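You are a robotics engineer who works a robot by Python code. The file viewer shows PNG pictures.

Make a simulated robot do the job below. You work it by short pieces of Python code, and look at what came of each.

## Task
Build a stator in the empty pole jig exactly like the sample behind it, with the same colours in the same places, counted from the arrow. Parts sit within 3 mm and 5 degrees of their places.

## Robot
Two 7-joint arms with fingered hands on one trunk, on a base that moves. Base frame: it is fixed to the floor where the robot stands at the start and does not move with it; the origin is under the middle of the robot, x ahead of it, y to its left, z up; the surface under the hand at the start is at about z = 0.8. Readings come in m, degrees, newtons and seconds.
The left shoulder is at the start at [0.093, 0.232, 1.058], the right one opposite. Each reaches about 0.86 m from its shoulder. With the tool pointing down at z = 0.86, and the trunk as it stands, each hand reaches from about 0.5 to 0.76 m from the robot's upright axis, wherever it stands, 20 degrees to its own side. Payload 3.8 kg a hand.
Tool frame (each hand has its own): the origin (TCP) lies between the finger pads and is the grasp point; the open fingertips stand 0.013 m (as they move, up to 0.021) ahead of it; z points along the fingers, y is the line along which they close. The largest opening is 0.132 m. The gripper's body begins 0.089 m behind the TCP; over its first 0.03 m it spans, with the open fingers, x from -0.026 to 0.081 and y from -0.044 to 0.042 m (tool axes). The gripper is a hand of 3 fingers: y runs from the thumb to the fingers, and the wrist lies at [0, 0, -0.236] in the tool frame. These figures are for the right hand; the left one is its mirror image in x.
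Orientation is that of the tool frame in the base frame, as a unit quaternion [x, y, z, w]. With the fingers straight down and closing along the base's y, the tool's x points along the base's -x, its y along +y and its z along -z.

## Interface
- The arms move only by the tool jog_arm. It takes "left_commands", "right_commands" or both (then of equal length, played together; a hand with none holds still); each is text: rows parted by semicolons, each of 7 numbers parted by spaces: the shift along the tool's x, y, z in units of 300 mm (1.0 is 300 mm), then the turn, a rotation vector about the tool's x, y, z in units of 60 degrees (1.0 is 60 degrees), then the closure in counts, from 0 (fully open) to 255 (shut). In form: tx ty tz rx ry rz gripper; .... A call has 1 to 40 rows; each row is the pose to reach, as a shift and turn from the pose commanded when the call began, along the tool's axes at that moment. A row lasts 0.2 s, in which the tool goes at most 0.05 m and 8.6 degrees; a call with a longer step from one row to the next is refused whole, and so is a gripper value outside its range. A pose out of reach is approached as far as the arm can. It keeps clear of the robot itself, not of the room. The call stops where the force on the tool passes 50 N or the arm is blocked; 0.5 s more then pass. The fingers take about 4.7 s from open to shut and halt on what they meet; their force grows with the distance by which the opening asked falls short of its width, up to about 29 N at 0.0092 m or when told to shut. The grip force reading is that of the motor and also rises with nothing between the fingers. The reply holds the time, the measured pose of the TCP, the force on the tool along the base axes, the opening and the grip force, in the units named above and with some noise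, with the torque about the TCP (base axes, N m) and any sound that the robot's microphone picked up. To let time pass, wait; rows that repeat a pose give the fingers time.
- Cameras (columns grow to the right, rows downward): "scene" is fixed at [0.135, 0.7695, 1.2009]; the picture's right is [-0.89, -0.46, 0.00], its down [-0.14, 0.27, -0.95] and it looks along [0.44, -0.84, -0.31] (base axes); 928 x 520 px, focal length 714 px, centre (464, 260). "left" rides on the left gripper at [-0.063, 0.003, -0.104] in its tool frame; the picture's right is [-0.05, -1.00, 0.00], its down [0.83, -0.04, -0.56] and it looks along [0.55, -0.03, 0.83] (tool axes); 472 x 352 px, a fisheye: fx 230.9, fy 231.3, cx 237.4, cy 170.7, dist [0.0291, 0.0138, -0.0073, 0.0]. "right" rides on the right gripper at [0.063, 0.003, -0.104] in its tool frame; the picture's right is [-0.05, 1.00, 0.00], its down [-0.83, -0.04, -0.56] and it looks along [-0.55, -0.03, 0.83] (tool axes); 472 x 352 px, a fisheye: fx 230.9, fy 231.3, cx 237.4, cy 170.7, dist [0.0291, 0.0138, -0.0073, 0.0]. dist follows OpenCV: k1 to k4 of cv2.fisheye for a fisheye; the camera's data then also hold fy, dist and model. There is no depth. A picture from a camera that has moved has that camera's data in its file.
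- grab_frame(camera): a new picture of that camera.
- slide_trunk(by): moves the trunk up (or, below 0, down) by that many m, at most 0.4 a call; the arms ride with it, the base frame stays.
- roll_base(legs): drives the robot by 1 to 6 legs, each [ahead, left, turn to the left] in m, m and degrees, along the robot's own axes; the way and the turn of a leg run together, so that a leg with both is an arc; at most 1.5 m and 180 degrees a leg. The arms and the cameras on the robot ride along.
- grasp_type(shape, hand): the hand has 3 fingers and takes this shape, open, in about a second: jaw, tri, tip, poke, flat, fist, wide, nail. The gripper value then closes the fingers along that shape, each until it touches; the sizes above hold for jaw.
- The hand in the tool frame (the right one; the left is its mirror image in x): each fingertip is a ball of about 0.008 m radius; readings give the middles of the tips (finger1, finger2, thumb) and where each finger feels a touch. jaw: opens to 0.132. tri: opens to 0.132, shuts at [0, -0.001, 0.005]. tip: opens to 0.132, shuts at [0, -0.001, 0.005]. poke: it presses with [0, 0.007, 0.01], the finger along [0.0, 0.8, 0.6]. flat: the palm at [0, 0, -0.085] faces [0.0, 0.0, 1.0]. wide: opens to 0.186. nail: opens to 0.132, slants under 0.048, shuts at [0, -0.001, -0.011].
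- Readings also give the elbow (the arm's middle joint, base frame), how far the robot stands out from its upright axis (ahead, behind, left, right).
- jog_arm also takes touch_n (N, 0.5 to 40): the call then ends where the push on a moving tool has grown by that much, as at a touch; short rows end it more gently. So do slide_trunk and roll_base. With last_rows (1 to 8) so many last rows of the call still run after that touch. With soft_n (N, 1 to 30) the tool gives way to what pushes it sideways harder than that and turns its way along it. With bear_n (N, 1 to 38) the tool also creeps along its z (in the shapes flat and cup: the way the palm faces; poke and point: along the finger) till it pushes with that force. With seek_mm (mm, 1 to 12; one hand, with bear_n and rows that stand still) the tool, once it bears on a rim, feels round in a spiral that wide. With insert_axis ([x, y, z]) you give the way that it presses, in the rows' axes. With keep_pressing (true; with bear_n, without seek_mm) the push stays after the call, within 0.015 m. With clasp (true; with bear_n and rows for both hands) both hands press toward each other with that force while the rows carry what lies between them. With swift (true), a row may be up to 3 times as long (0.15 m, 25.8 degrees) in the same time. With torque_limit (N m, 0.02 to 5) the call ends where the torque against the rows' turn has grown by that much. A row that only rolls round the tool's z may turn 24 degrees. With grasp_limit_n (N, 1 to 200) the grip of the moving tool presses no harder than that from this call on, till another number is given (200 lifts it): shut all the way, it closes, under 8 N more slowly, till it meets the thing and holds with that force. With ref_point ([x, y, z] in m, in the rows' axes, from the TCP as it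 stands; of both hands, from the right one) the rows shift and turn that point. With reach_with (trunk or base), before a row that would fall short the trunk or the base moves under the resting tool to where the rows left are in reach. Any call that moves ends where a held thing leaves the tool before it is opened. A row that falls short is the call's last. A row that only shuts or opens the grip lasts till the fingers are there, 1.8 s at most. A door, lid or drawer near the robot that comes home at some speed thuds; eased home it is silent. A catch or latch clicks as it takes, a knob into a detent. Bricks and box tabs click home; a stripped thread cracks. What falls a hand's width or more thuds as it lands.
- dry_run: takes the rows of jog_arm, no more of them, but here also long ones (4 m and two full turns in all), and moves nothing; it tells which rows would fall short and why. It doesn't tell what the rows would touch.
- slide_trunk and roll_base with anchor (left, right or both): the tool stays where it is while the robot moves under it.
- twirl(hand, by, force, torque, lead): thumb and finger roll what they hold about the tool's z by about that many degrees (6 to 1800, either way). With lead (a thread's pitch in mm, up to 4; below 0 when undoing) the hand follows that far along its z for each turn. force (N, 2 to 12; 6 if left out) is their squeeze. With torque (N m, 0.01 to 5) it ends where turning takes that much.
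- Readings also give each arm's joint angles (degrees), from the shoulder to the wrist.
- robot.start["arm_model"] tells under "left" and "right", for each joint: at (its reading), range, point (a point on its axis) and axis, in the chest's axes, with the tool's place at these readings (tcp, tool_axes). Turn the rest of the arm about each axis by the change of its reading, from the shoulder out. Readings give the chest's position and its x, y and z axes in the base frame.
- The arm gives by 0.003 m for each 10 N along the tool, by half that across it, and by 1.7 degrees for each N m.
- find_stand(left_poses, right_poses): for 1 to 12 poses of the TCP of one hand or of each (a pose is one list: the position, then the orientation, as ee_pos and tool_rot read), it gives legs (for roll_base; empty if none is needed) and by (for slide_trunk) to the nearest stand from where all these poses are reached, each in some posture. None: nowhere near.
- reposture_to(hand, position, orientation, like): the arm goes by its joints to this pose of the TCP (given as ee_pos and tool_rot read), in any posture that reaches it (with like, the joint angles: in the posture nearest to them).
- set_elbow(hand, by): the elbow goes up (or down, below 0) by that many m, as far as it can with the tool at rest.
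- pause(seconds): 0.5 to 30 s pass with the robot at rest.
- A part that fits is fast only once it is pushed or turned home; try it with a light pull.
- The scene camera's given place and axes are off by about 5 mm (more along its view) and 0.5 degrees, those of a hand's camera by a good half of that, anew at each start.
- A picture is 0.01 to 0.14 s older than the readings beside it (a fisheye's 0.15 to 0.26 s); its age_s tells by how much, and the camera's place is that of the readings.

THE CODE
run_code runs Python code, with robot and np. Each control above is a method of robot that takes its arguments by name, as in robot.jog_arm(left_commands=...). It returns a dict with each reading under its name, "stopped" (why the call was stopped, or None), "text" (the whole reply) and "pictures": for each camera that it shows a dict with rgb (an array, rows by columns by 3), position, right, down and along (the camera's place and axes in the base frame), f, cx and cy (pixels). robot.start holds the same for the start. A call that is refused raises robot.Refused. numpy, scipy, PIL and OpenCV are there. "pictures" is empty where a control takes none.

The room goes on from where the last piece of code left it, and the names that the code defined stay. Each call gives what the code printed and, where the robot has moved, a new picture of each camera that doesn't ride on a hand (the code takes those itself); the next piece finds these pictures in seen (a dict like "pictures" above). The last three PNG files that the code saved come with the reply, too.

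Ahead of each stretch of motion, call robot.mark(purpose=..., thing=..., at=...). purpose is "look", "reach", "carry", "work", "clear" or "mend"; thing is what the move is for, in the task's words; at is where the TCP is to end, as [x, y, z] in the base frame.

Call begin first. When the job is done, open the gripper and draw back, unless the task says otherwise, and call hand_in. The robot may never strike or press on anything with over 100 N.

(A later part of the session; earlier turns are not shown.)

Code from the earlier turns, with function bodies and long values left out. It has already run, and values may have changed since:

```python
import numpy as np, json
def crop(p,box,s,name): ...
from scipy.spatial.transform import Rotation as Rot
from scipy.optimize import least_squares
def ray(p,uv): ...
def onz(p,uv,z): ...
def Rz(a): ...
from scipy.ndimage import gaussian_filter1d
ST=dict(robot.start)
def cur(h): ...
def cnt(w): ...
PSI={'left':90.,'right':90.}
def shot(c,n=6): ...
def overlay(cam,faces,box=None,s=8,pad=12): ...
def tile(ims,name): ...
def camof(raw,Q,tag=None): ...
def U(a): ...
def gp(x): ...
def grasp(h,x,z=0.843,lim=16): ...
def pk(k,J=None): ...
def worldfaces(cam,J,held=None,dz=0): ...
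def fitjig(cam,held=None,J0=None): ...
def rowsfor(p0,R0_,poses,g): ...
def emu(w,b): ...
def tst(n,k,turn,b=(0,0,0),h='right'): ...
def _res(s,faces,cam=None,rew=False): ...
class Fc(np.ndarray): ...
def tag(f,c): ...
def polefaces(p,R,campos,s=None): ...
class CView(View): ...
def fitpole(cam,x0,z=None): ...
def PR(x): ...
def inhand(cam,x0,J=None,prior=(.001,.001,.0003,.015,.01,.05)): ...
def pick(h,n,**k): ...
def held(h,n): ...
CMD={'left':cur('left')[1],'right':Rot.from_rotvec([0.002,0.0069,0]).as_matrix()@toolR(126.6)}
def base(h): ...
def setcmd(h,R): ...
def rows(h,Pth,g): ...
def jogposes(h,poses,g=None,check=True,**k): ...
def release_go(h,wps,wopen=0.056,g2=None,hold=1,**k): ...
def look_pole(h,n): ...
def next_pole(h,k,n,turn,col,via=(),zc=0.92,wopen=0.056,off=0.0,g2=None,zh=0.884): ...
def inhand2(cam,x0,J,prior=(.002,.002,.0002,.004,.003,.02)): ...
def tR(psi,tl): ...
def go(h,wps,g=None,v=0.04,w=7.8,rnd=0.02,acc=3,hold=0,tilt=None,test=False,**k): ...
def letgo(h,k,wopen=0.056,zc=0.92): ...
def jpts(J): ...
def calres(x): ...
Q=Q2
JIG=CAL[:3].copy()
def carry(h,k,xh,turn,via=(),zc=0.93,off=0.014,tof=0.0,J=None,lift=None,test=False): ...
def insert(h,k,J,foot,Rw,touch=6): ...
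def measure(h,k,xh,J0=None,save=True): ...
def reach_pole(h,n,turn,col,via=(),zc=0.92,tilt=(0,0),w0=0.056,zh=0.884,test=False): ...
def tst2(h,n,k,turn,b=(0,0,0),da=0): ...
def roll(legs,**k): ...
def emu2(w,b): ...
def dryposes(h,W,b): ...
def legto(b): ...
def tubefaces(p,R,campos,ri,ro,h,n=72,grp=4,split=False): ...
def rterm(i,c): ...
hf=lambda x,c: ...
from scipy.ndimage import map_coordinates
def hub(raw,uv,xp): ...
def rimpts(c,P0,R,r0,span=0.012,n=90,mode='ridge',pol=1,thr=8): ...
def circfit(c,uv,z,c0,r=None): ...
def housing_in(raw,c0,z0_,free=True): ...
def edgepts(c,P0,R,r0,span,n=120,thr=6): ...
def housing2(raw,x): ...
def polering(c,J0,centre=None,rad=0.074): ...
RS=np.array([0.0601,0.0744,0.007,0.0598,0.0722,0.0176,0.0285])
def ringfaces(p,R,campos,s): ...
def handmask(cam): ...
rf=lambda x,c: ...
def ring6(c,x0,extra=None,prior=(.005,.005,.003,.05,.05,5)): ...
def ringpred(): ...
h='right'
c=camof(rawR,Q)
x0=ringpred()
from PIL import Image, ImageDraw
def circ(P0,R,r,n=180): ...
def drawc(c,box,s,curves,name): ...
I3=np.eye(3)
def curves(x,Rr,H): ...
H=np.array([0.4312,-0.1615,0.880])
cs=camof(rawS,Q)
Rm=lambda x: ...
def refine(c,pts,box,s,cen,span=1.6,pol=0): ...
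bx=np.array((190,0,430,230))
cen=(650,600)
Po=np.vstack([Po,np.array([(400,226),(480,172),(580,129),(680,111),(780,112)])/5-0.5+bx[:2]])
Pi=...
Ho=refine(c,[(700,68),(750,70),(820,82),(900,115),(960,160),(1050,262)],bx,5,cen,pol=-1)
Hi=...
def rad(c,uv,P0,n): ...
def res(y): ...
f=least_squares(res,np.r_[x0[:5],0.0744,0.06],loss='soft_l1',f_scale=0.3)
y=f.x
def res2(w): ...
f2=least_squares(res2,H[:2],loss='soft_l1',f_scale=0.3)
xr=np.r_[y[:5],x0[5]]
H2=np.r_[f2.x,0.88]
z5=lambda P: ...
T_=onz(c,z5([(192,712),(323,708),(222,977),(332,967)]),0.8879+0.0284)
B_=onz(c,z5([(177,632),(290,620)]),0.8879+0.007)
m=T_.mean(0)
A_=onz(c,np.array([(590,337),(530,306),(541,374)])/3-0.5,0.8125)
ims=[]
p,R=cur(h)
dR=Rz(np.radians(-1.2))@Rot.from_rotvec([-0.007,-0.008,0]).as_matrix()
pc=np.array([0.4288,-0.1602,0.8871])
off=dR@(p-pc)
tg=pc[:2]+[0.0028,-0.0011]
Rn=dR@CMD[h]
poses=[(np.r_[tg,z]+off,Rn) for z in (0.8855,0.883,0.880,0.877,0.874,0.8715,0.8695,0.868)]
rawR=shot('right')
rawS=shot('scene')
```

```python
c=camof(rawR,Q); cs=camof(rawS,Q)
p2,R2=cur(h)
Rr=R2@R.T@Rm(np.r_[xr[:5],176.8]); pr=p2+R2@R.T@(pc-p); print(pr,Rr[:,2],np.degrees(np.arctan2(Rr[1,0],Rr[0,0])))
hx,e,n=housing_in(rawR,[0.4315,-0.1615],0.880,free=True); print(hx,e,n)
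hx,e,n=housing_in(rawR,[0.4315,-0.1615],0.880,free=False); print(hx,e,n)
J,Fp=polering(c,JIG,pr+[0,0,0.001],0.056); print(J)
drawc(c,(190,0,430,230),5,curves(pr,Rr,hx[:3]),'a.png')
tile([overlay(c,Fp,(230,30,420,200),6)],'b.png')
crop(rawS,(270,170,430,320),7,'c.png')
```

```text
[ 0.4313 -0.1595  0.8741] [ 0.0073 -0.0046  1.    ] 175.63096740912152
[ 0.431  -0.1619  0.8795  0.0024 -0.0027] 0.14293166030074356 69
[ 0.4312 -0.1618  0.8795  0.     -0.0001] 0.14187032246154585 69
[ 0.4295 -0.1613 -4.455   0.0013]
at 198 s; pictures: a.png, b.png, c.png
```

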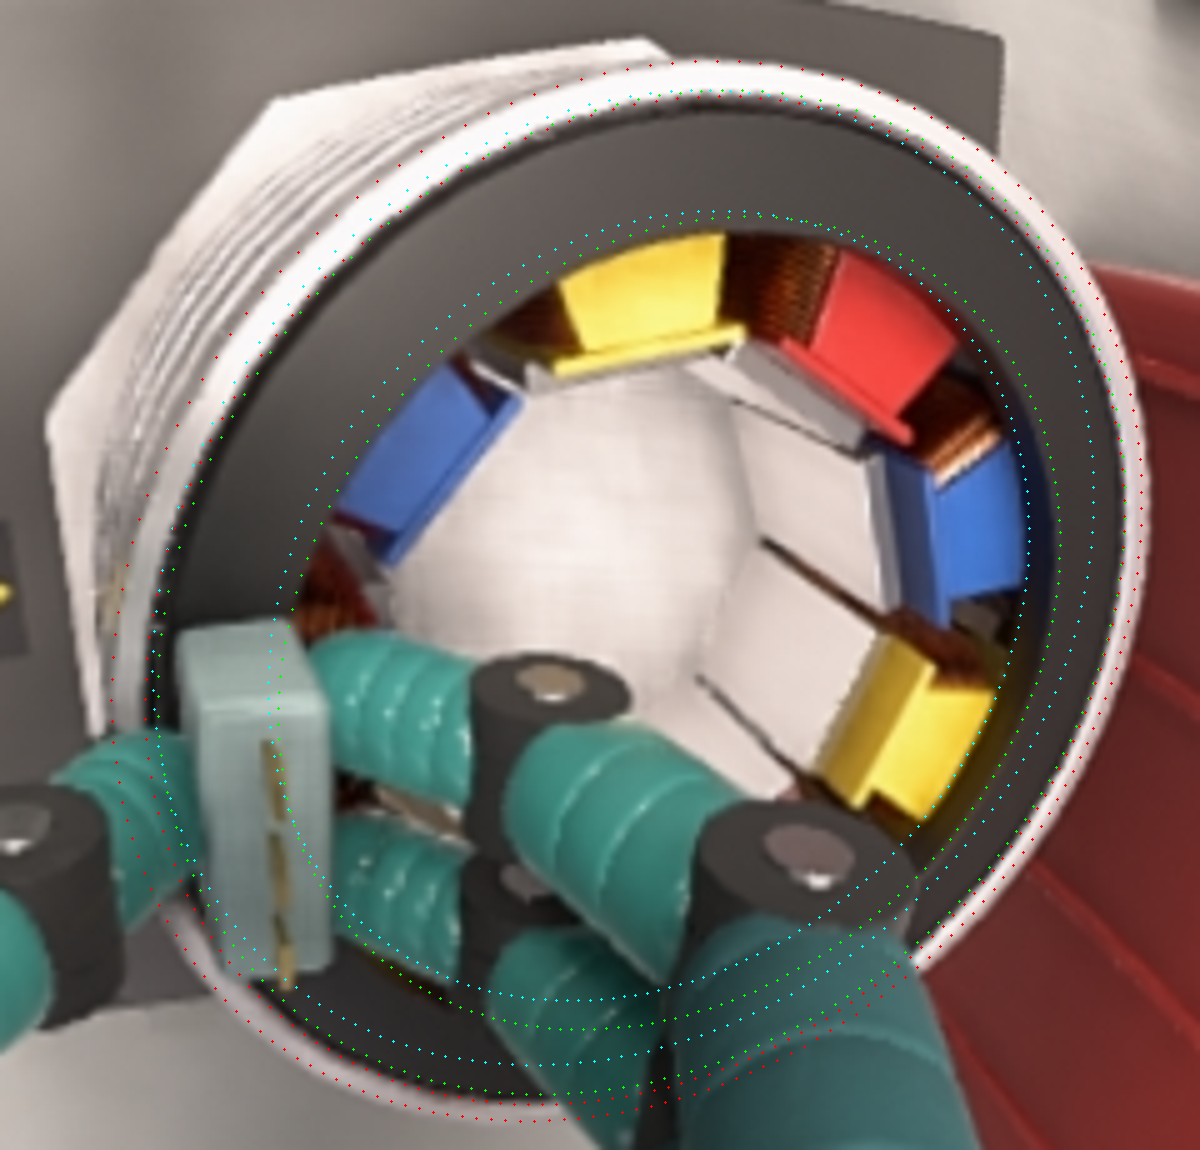

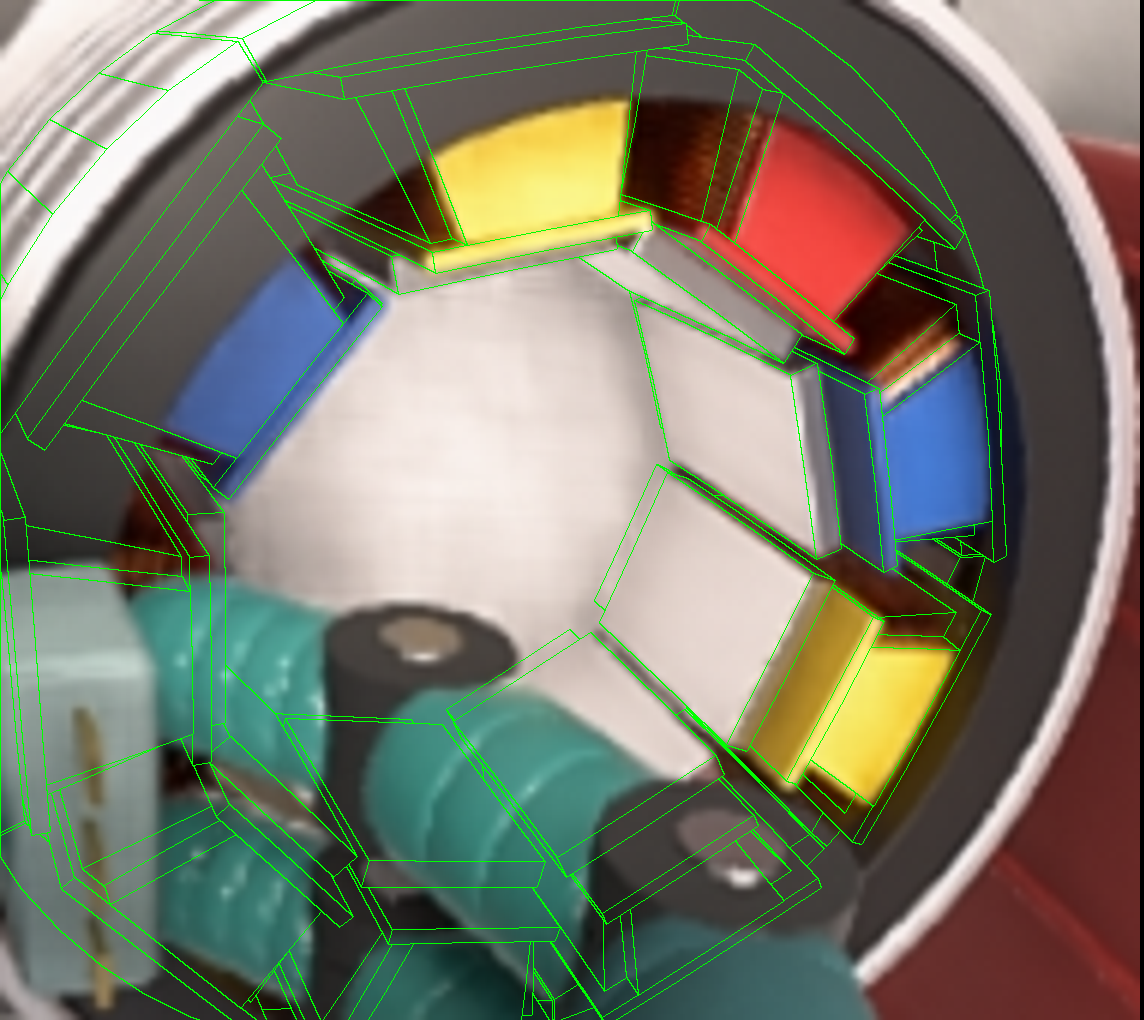

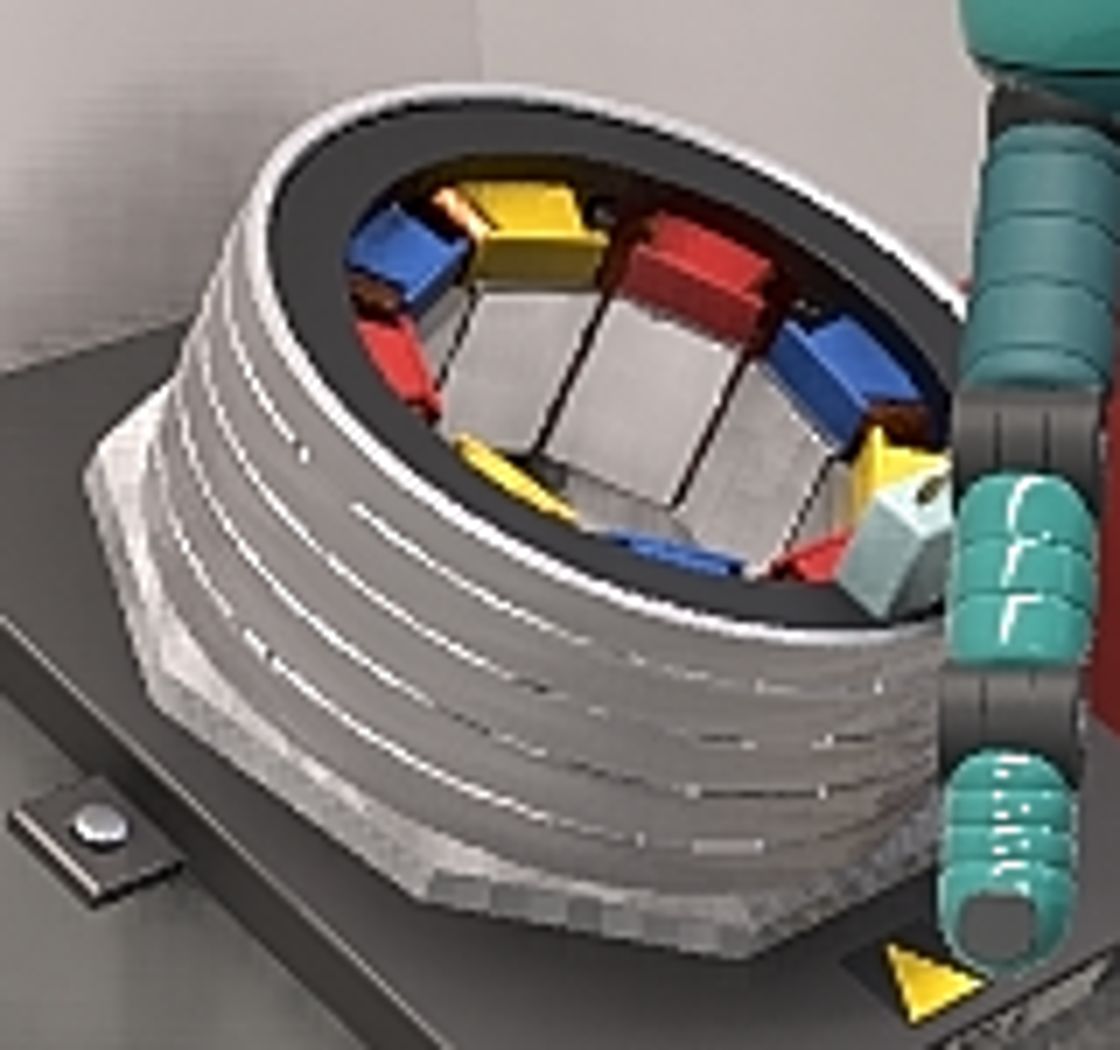

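```python
p,R=cur(h)
end=(0.335,-0.15,1.01,PSI[h])
wps=[(p[0],p[1],0.94,PSI[h]),end]
go(h,wps,test=True,hold=2)
robot.mark(purpose="clear",thing="terminal ring",at=[0.335,-0.15,1.01])
r=jogposes(h,[base(h)],cnt(0.025))
print(ST['right_opening'],ST.get('right_touch'))
if ST['right_opening']>0.019:
    r=go(h,wps,g=lambda P:[cnt(0.025) if a[2]<0.915 else cnt(0.07) for a in P],hold=2)
rawR=shot('right'); rawS=shot('scene')
crop(rawR,(0,0,472,352),3,'a.png')
crop(rawS,(490,200,710,370),6,'b.png')
```

```text
7 every row is in reach
t 199.2 stopped: None | pos [ 0.3679 -0.1542  0.8997] psi -5.55 zaxis [ 0.1455 -0.0269] F [-0.3, -0.5, -0.3] T [0.01, 0.0, 0.0] open 0.0248 gf 0.0 q [145.0, 24.4, -117.9, 123.7, 101.4, -42.9, 127.2]
    {'left_mean force': [0.27, -0.08, -0.14], 'right_mean force': [-0.31, 0.03, 0.42], "right joints allow a turn about the tool's z of": [90.0, -300.0]}
0.0248 [[0.0116, 0.0062, 0.0056], [-0.012, 0.0063, 0.0047], [0.0004, -0.0084, 0.0053]]
t 201.0 stopped: None | pos [ 0.3356 -0.1509  1.0095] psi -5.41 zaxis [ 0.1416 -0.0223] F [0.5, -0.9, 1.2] T [-0.01, 0.02, -0.01] open 0.069 gf 0.0 q [153.1, 35.3, -104.7, 126.0, 118.5, -55.8, 118.7]
    {'left_mean force': [0.13, 0.34, -0.17], 'right_mean force': [0.01, -0.02, -0.13], "right joints allow a turn about the tool's z of": [70.0, -300.0]}
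at 201 s; pictures: scene, a.png, b.png
```

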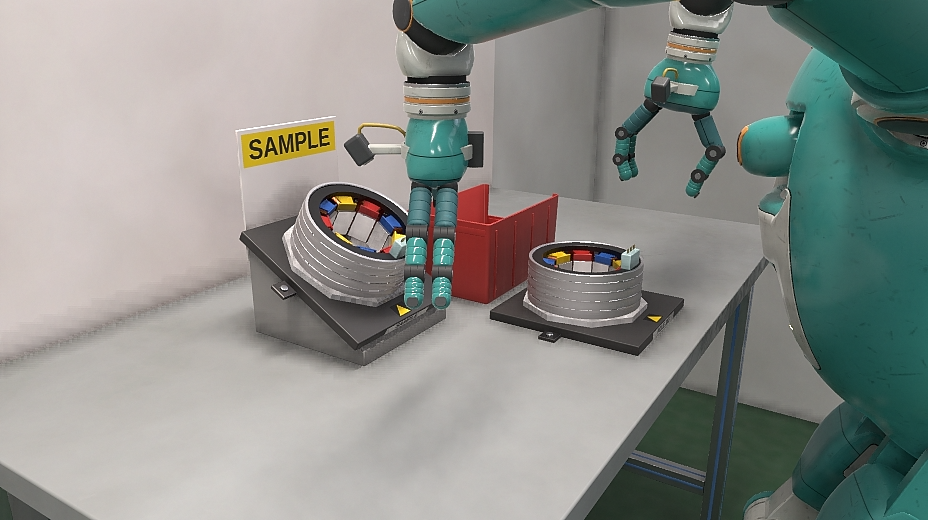

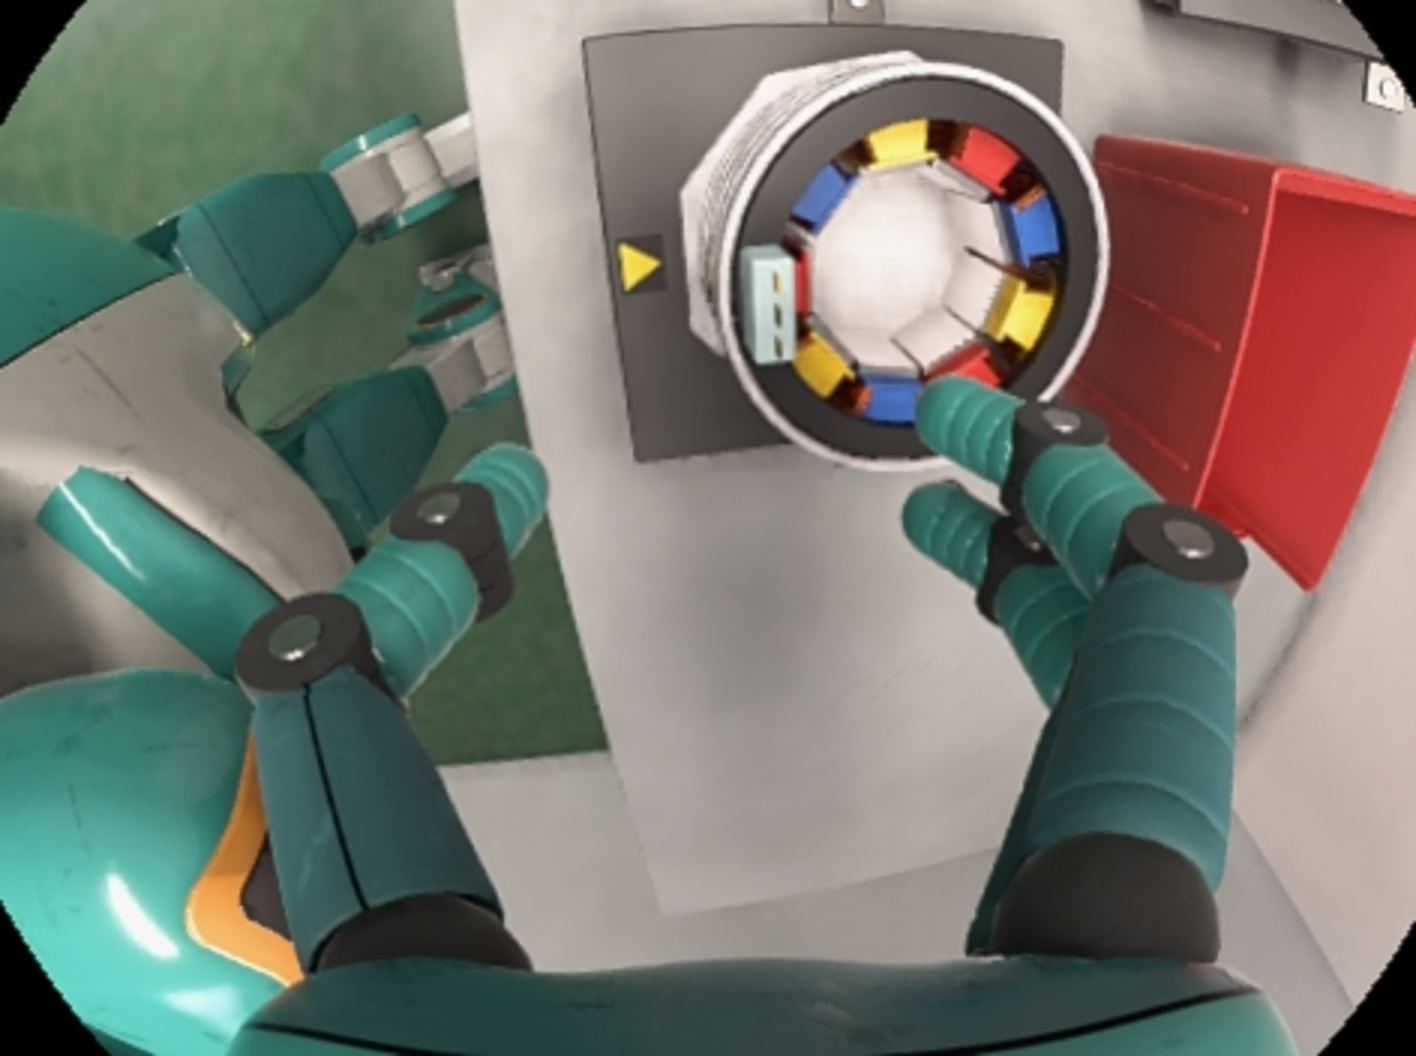

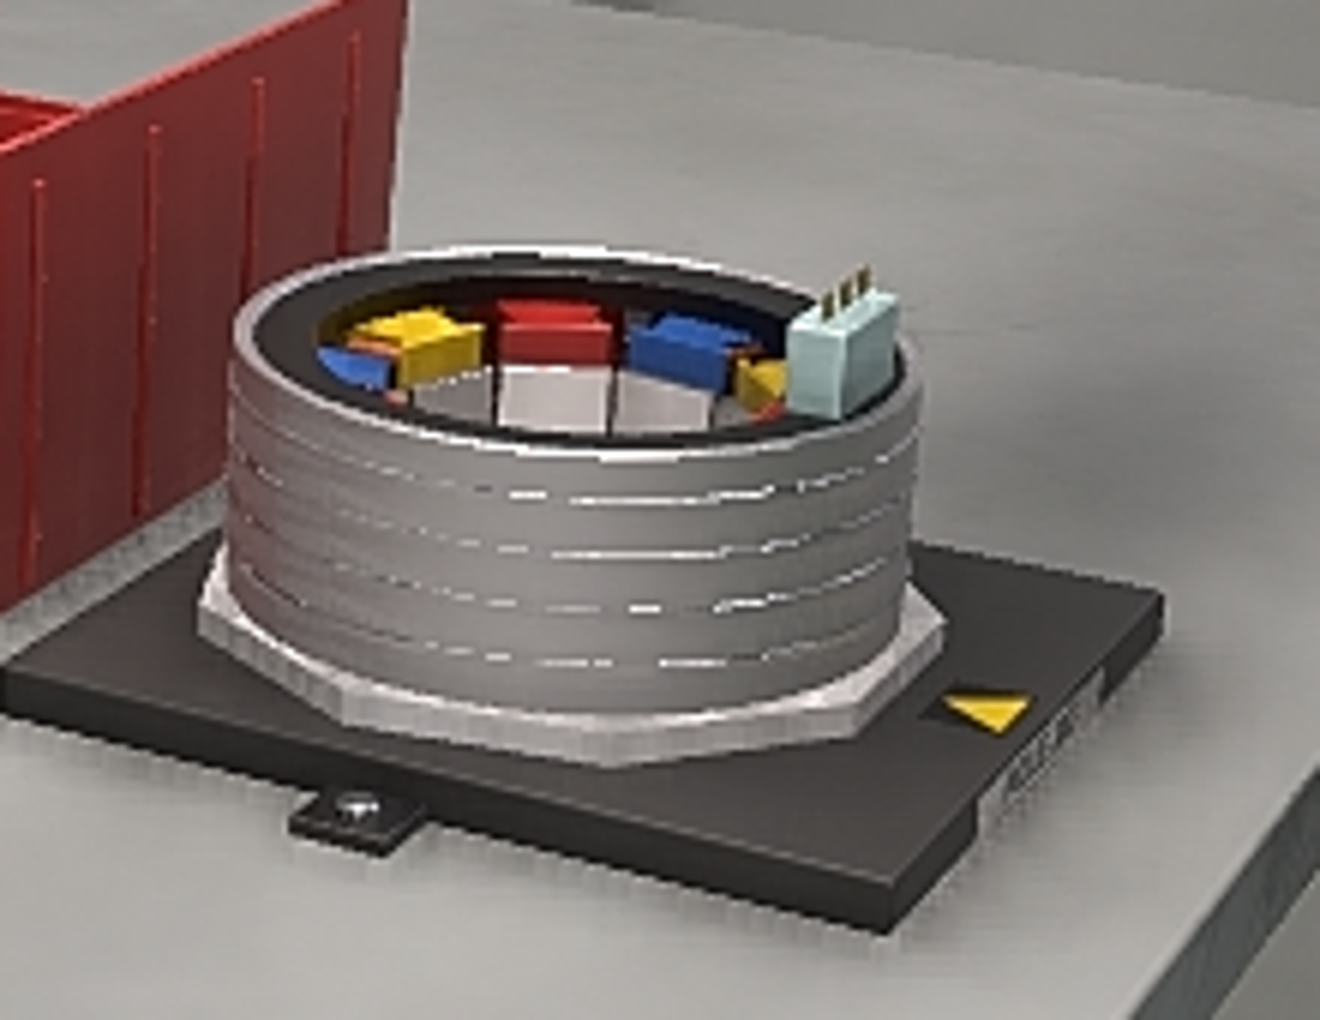

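```python
c=camof(rawR,Q); cs=camof(rawS,Q)
J,Fp=polering(c,JIG,np.array([0.431,-0.1615,0.875]),0.056); print('poles',J)
for r0,pol in ((0.076,1),(0.080,-1)):
    uv=rimpts(c,np.array([0.431,-0.1615,0.880]),I3,r0,0.003,pol=pol); print('rim',circfit(c,uv,0.880,[0.431,-0.1615]))
ex=tubefaces(np.array([0.431,-0.1615,0.8205]),I3,c['position'],0.076,0.080,0.0595,split=True)
x,Rr,F=ring6(c,[0.431,-0.1615,0.873,0,0,175.6],extra=Fp+ex[0]+ex[1]+ex[2],prior=(.005,.005,.001,.01,.01,5)); print('ring',x)
tile([overlay(c,F,(200,10,385,170),7)],'a.png')
rawL=shot('left'); crop(rawL,(0,0,472,352),3,'b.png')
s0=robot.start['pictures']['scene']
tile([np.array(Image.fromarray(s0['rgb']).crop((270,170,450,330)).resize((900,800),Image.BICUBIC)),np.array(Image.fromarray(rawS['rgb']).crop((500,200,680,360)).resize((900,800),Image.BICUBIC))],'c.png')
```

```text
poles [ 0.4304 -0.1618 -4.575   0.0025]
rim (array([ 0.4325, -0.1623,  0.0762]), np.float64(0.15223534309190268), 79)
rim (array([ 0.4329, -0.1626,  0.0805]), np.float64(0.2300504466095643), 80)
ring [  0.4322  -0.1616   0.8762   0.0021   0.005  174.6154]
at 201 s; pictures: a.png, b.png, c.png
```

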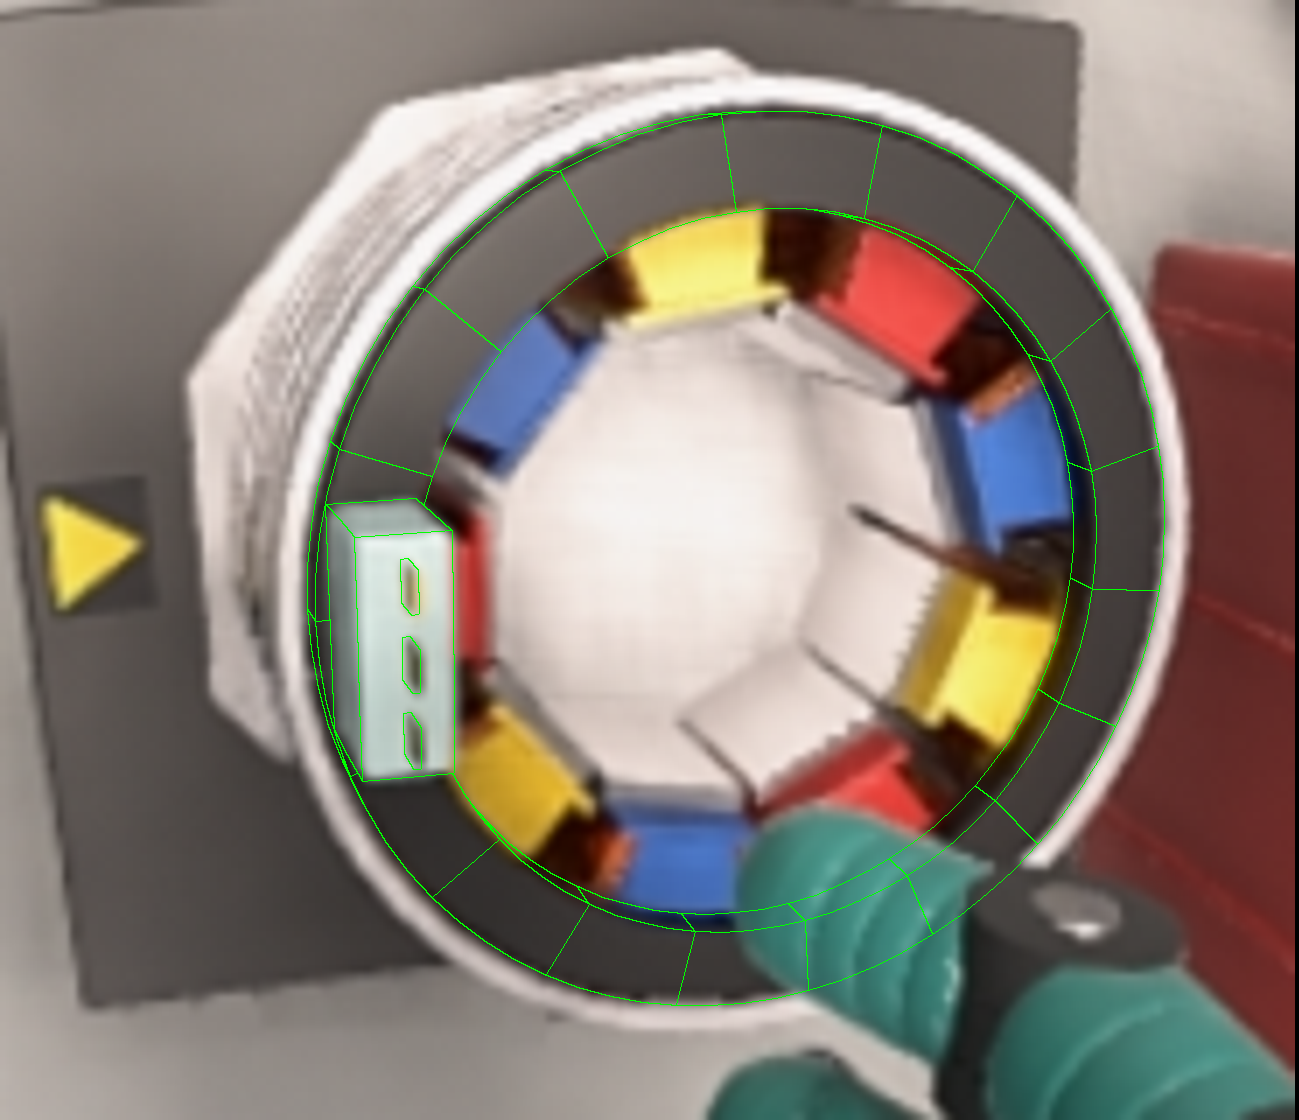

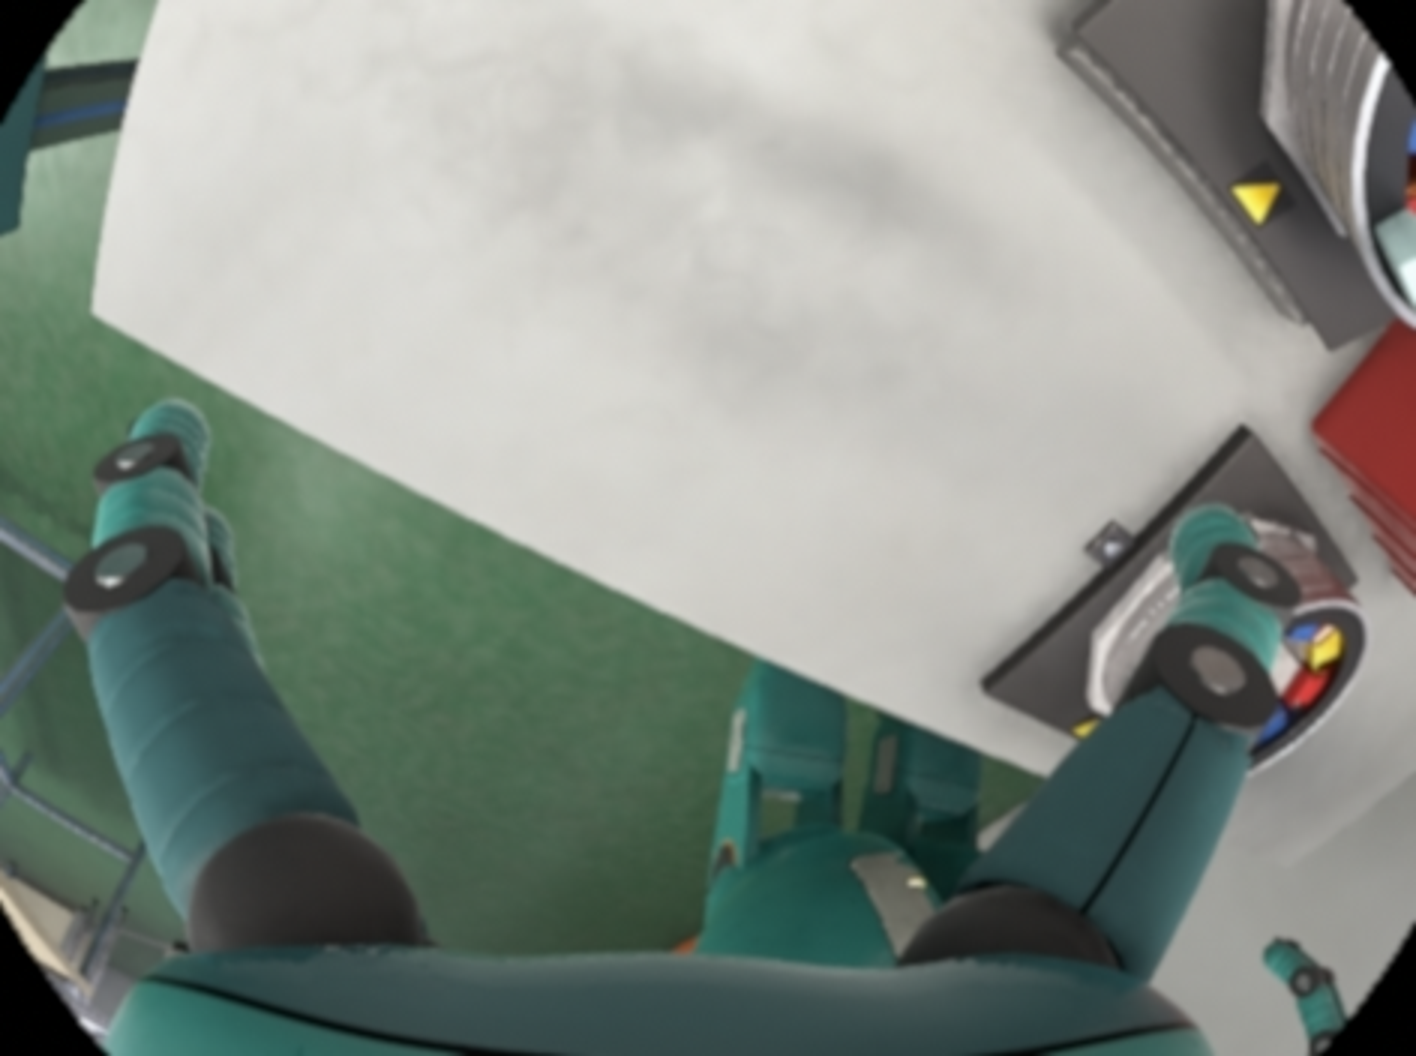

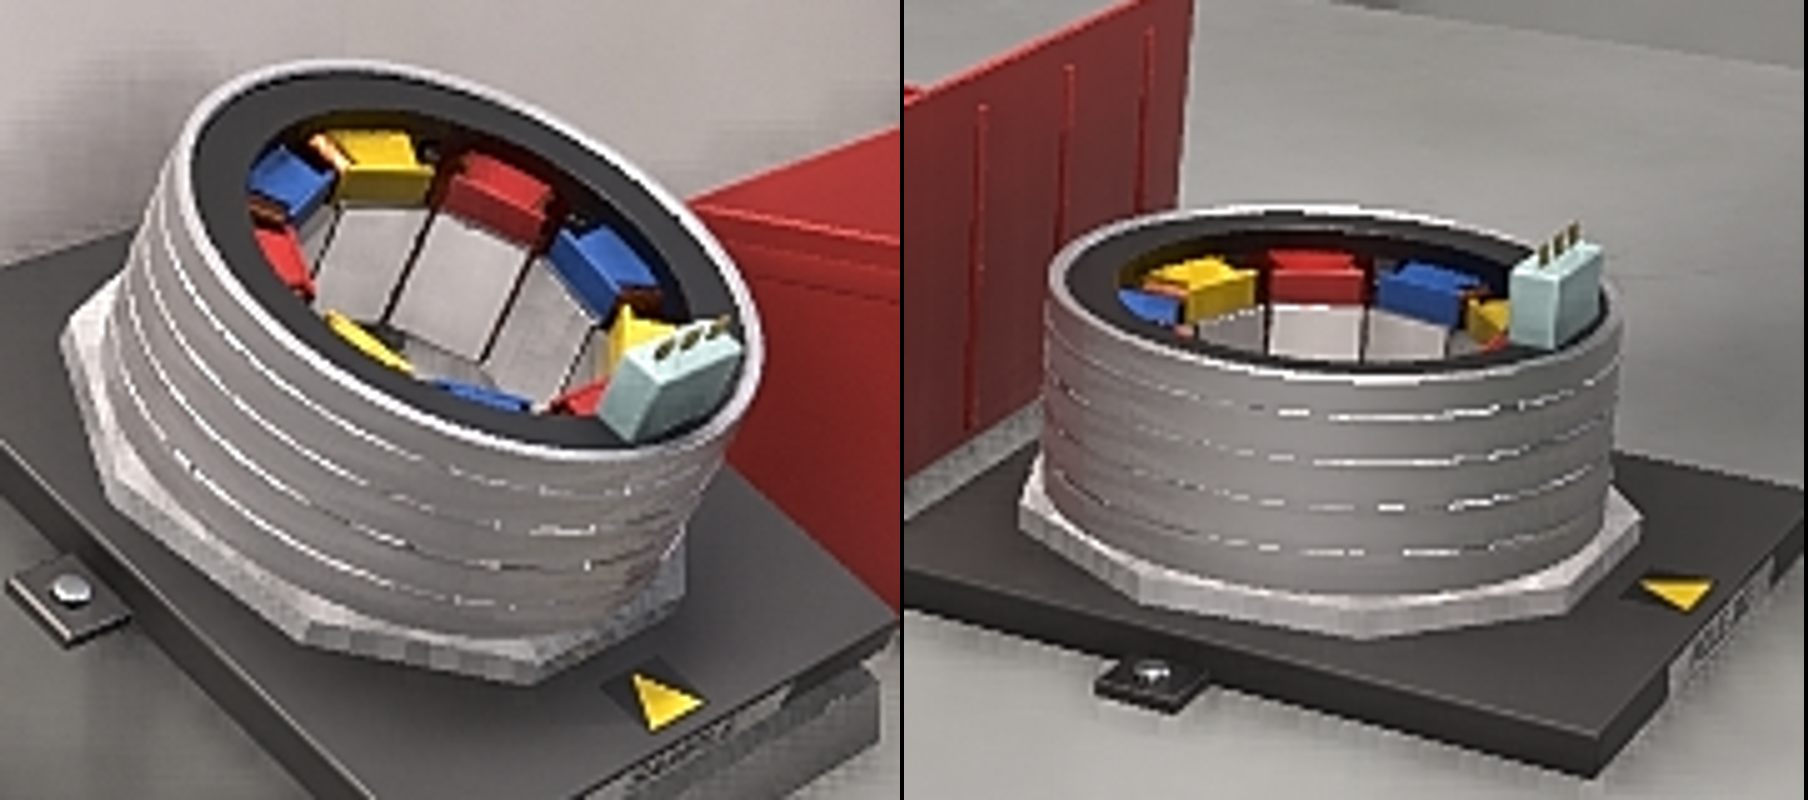

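Request:
hand_in()

```text
Handed in.
```

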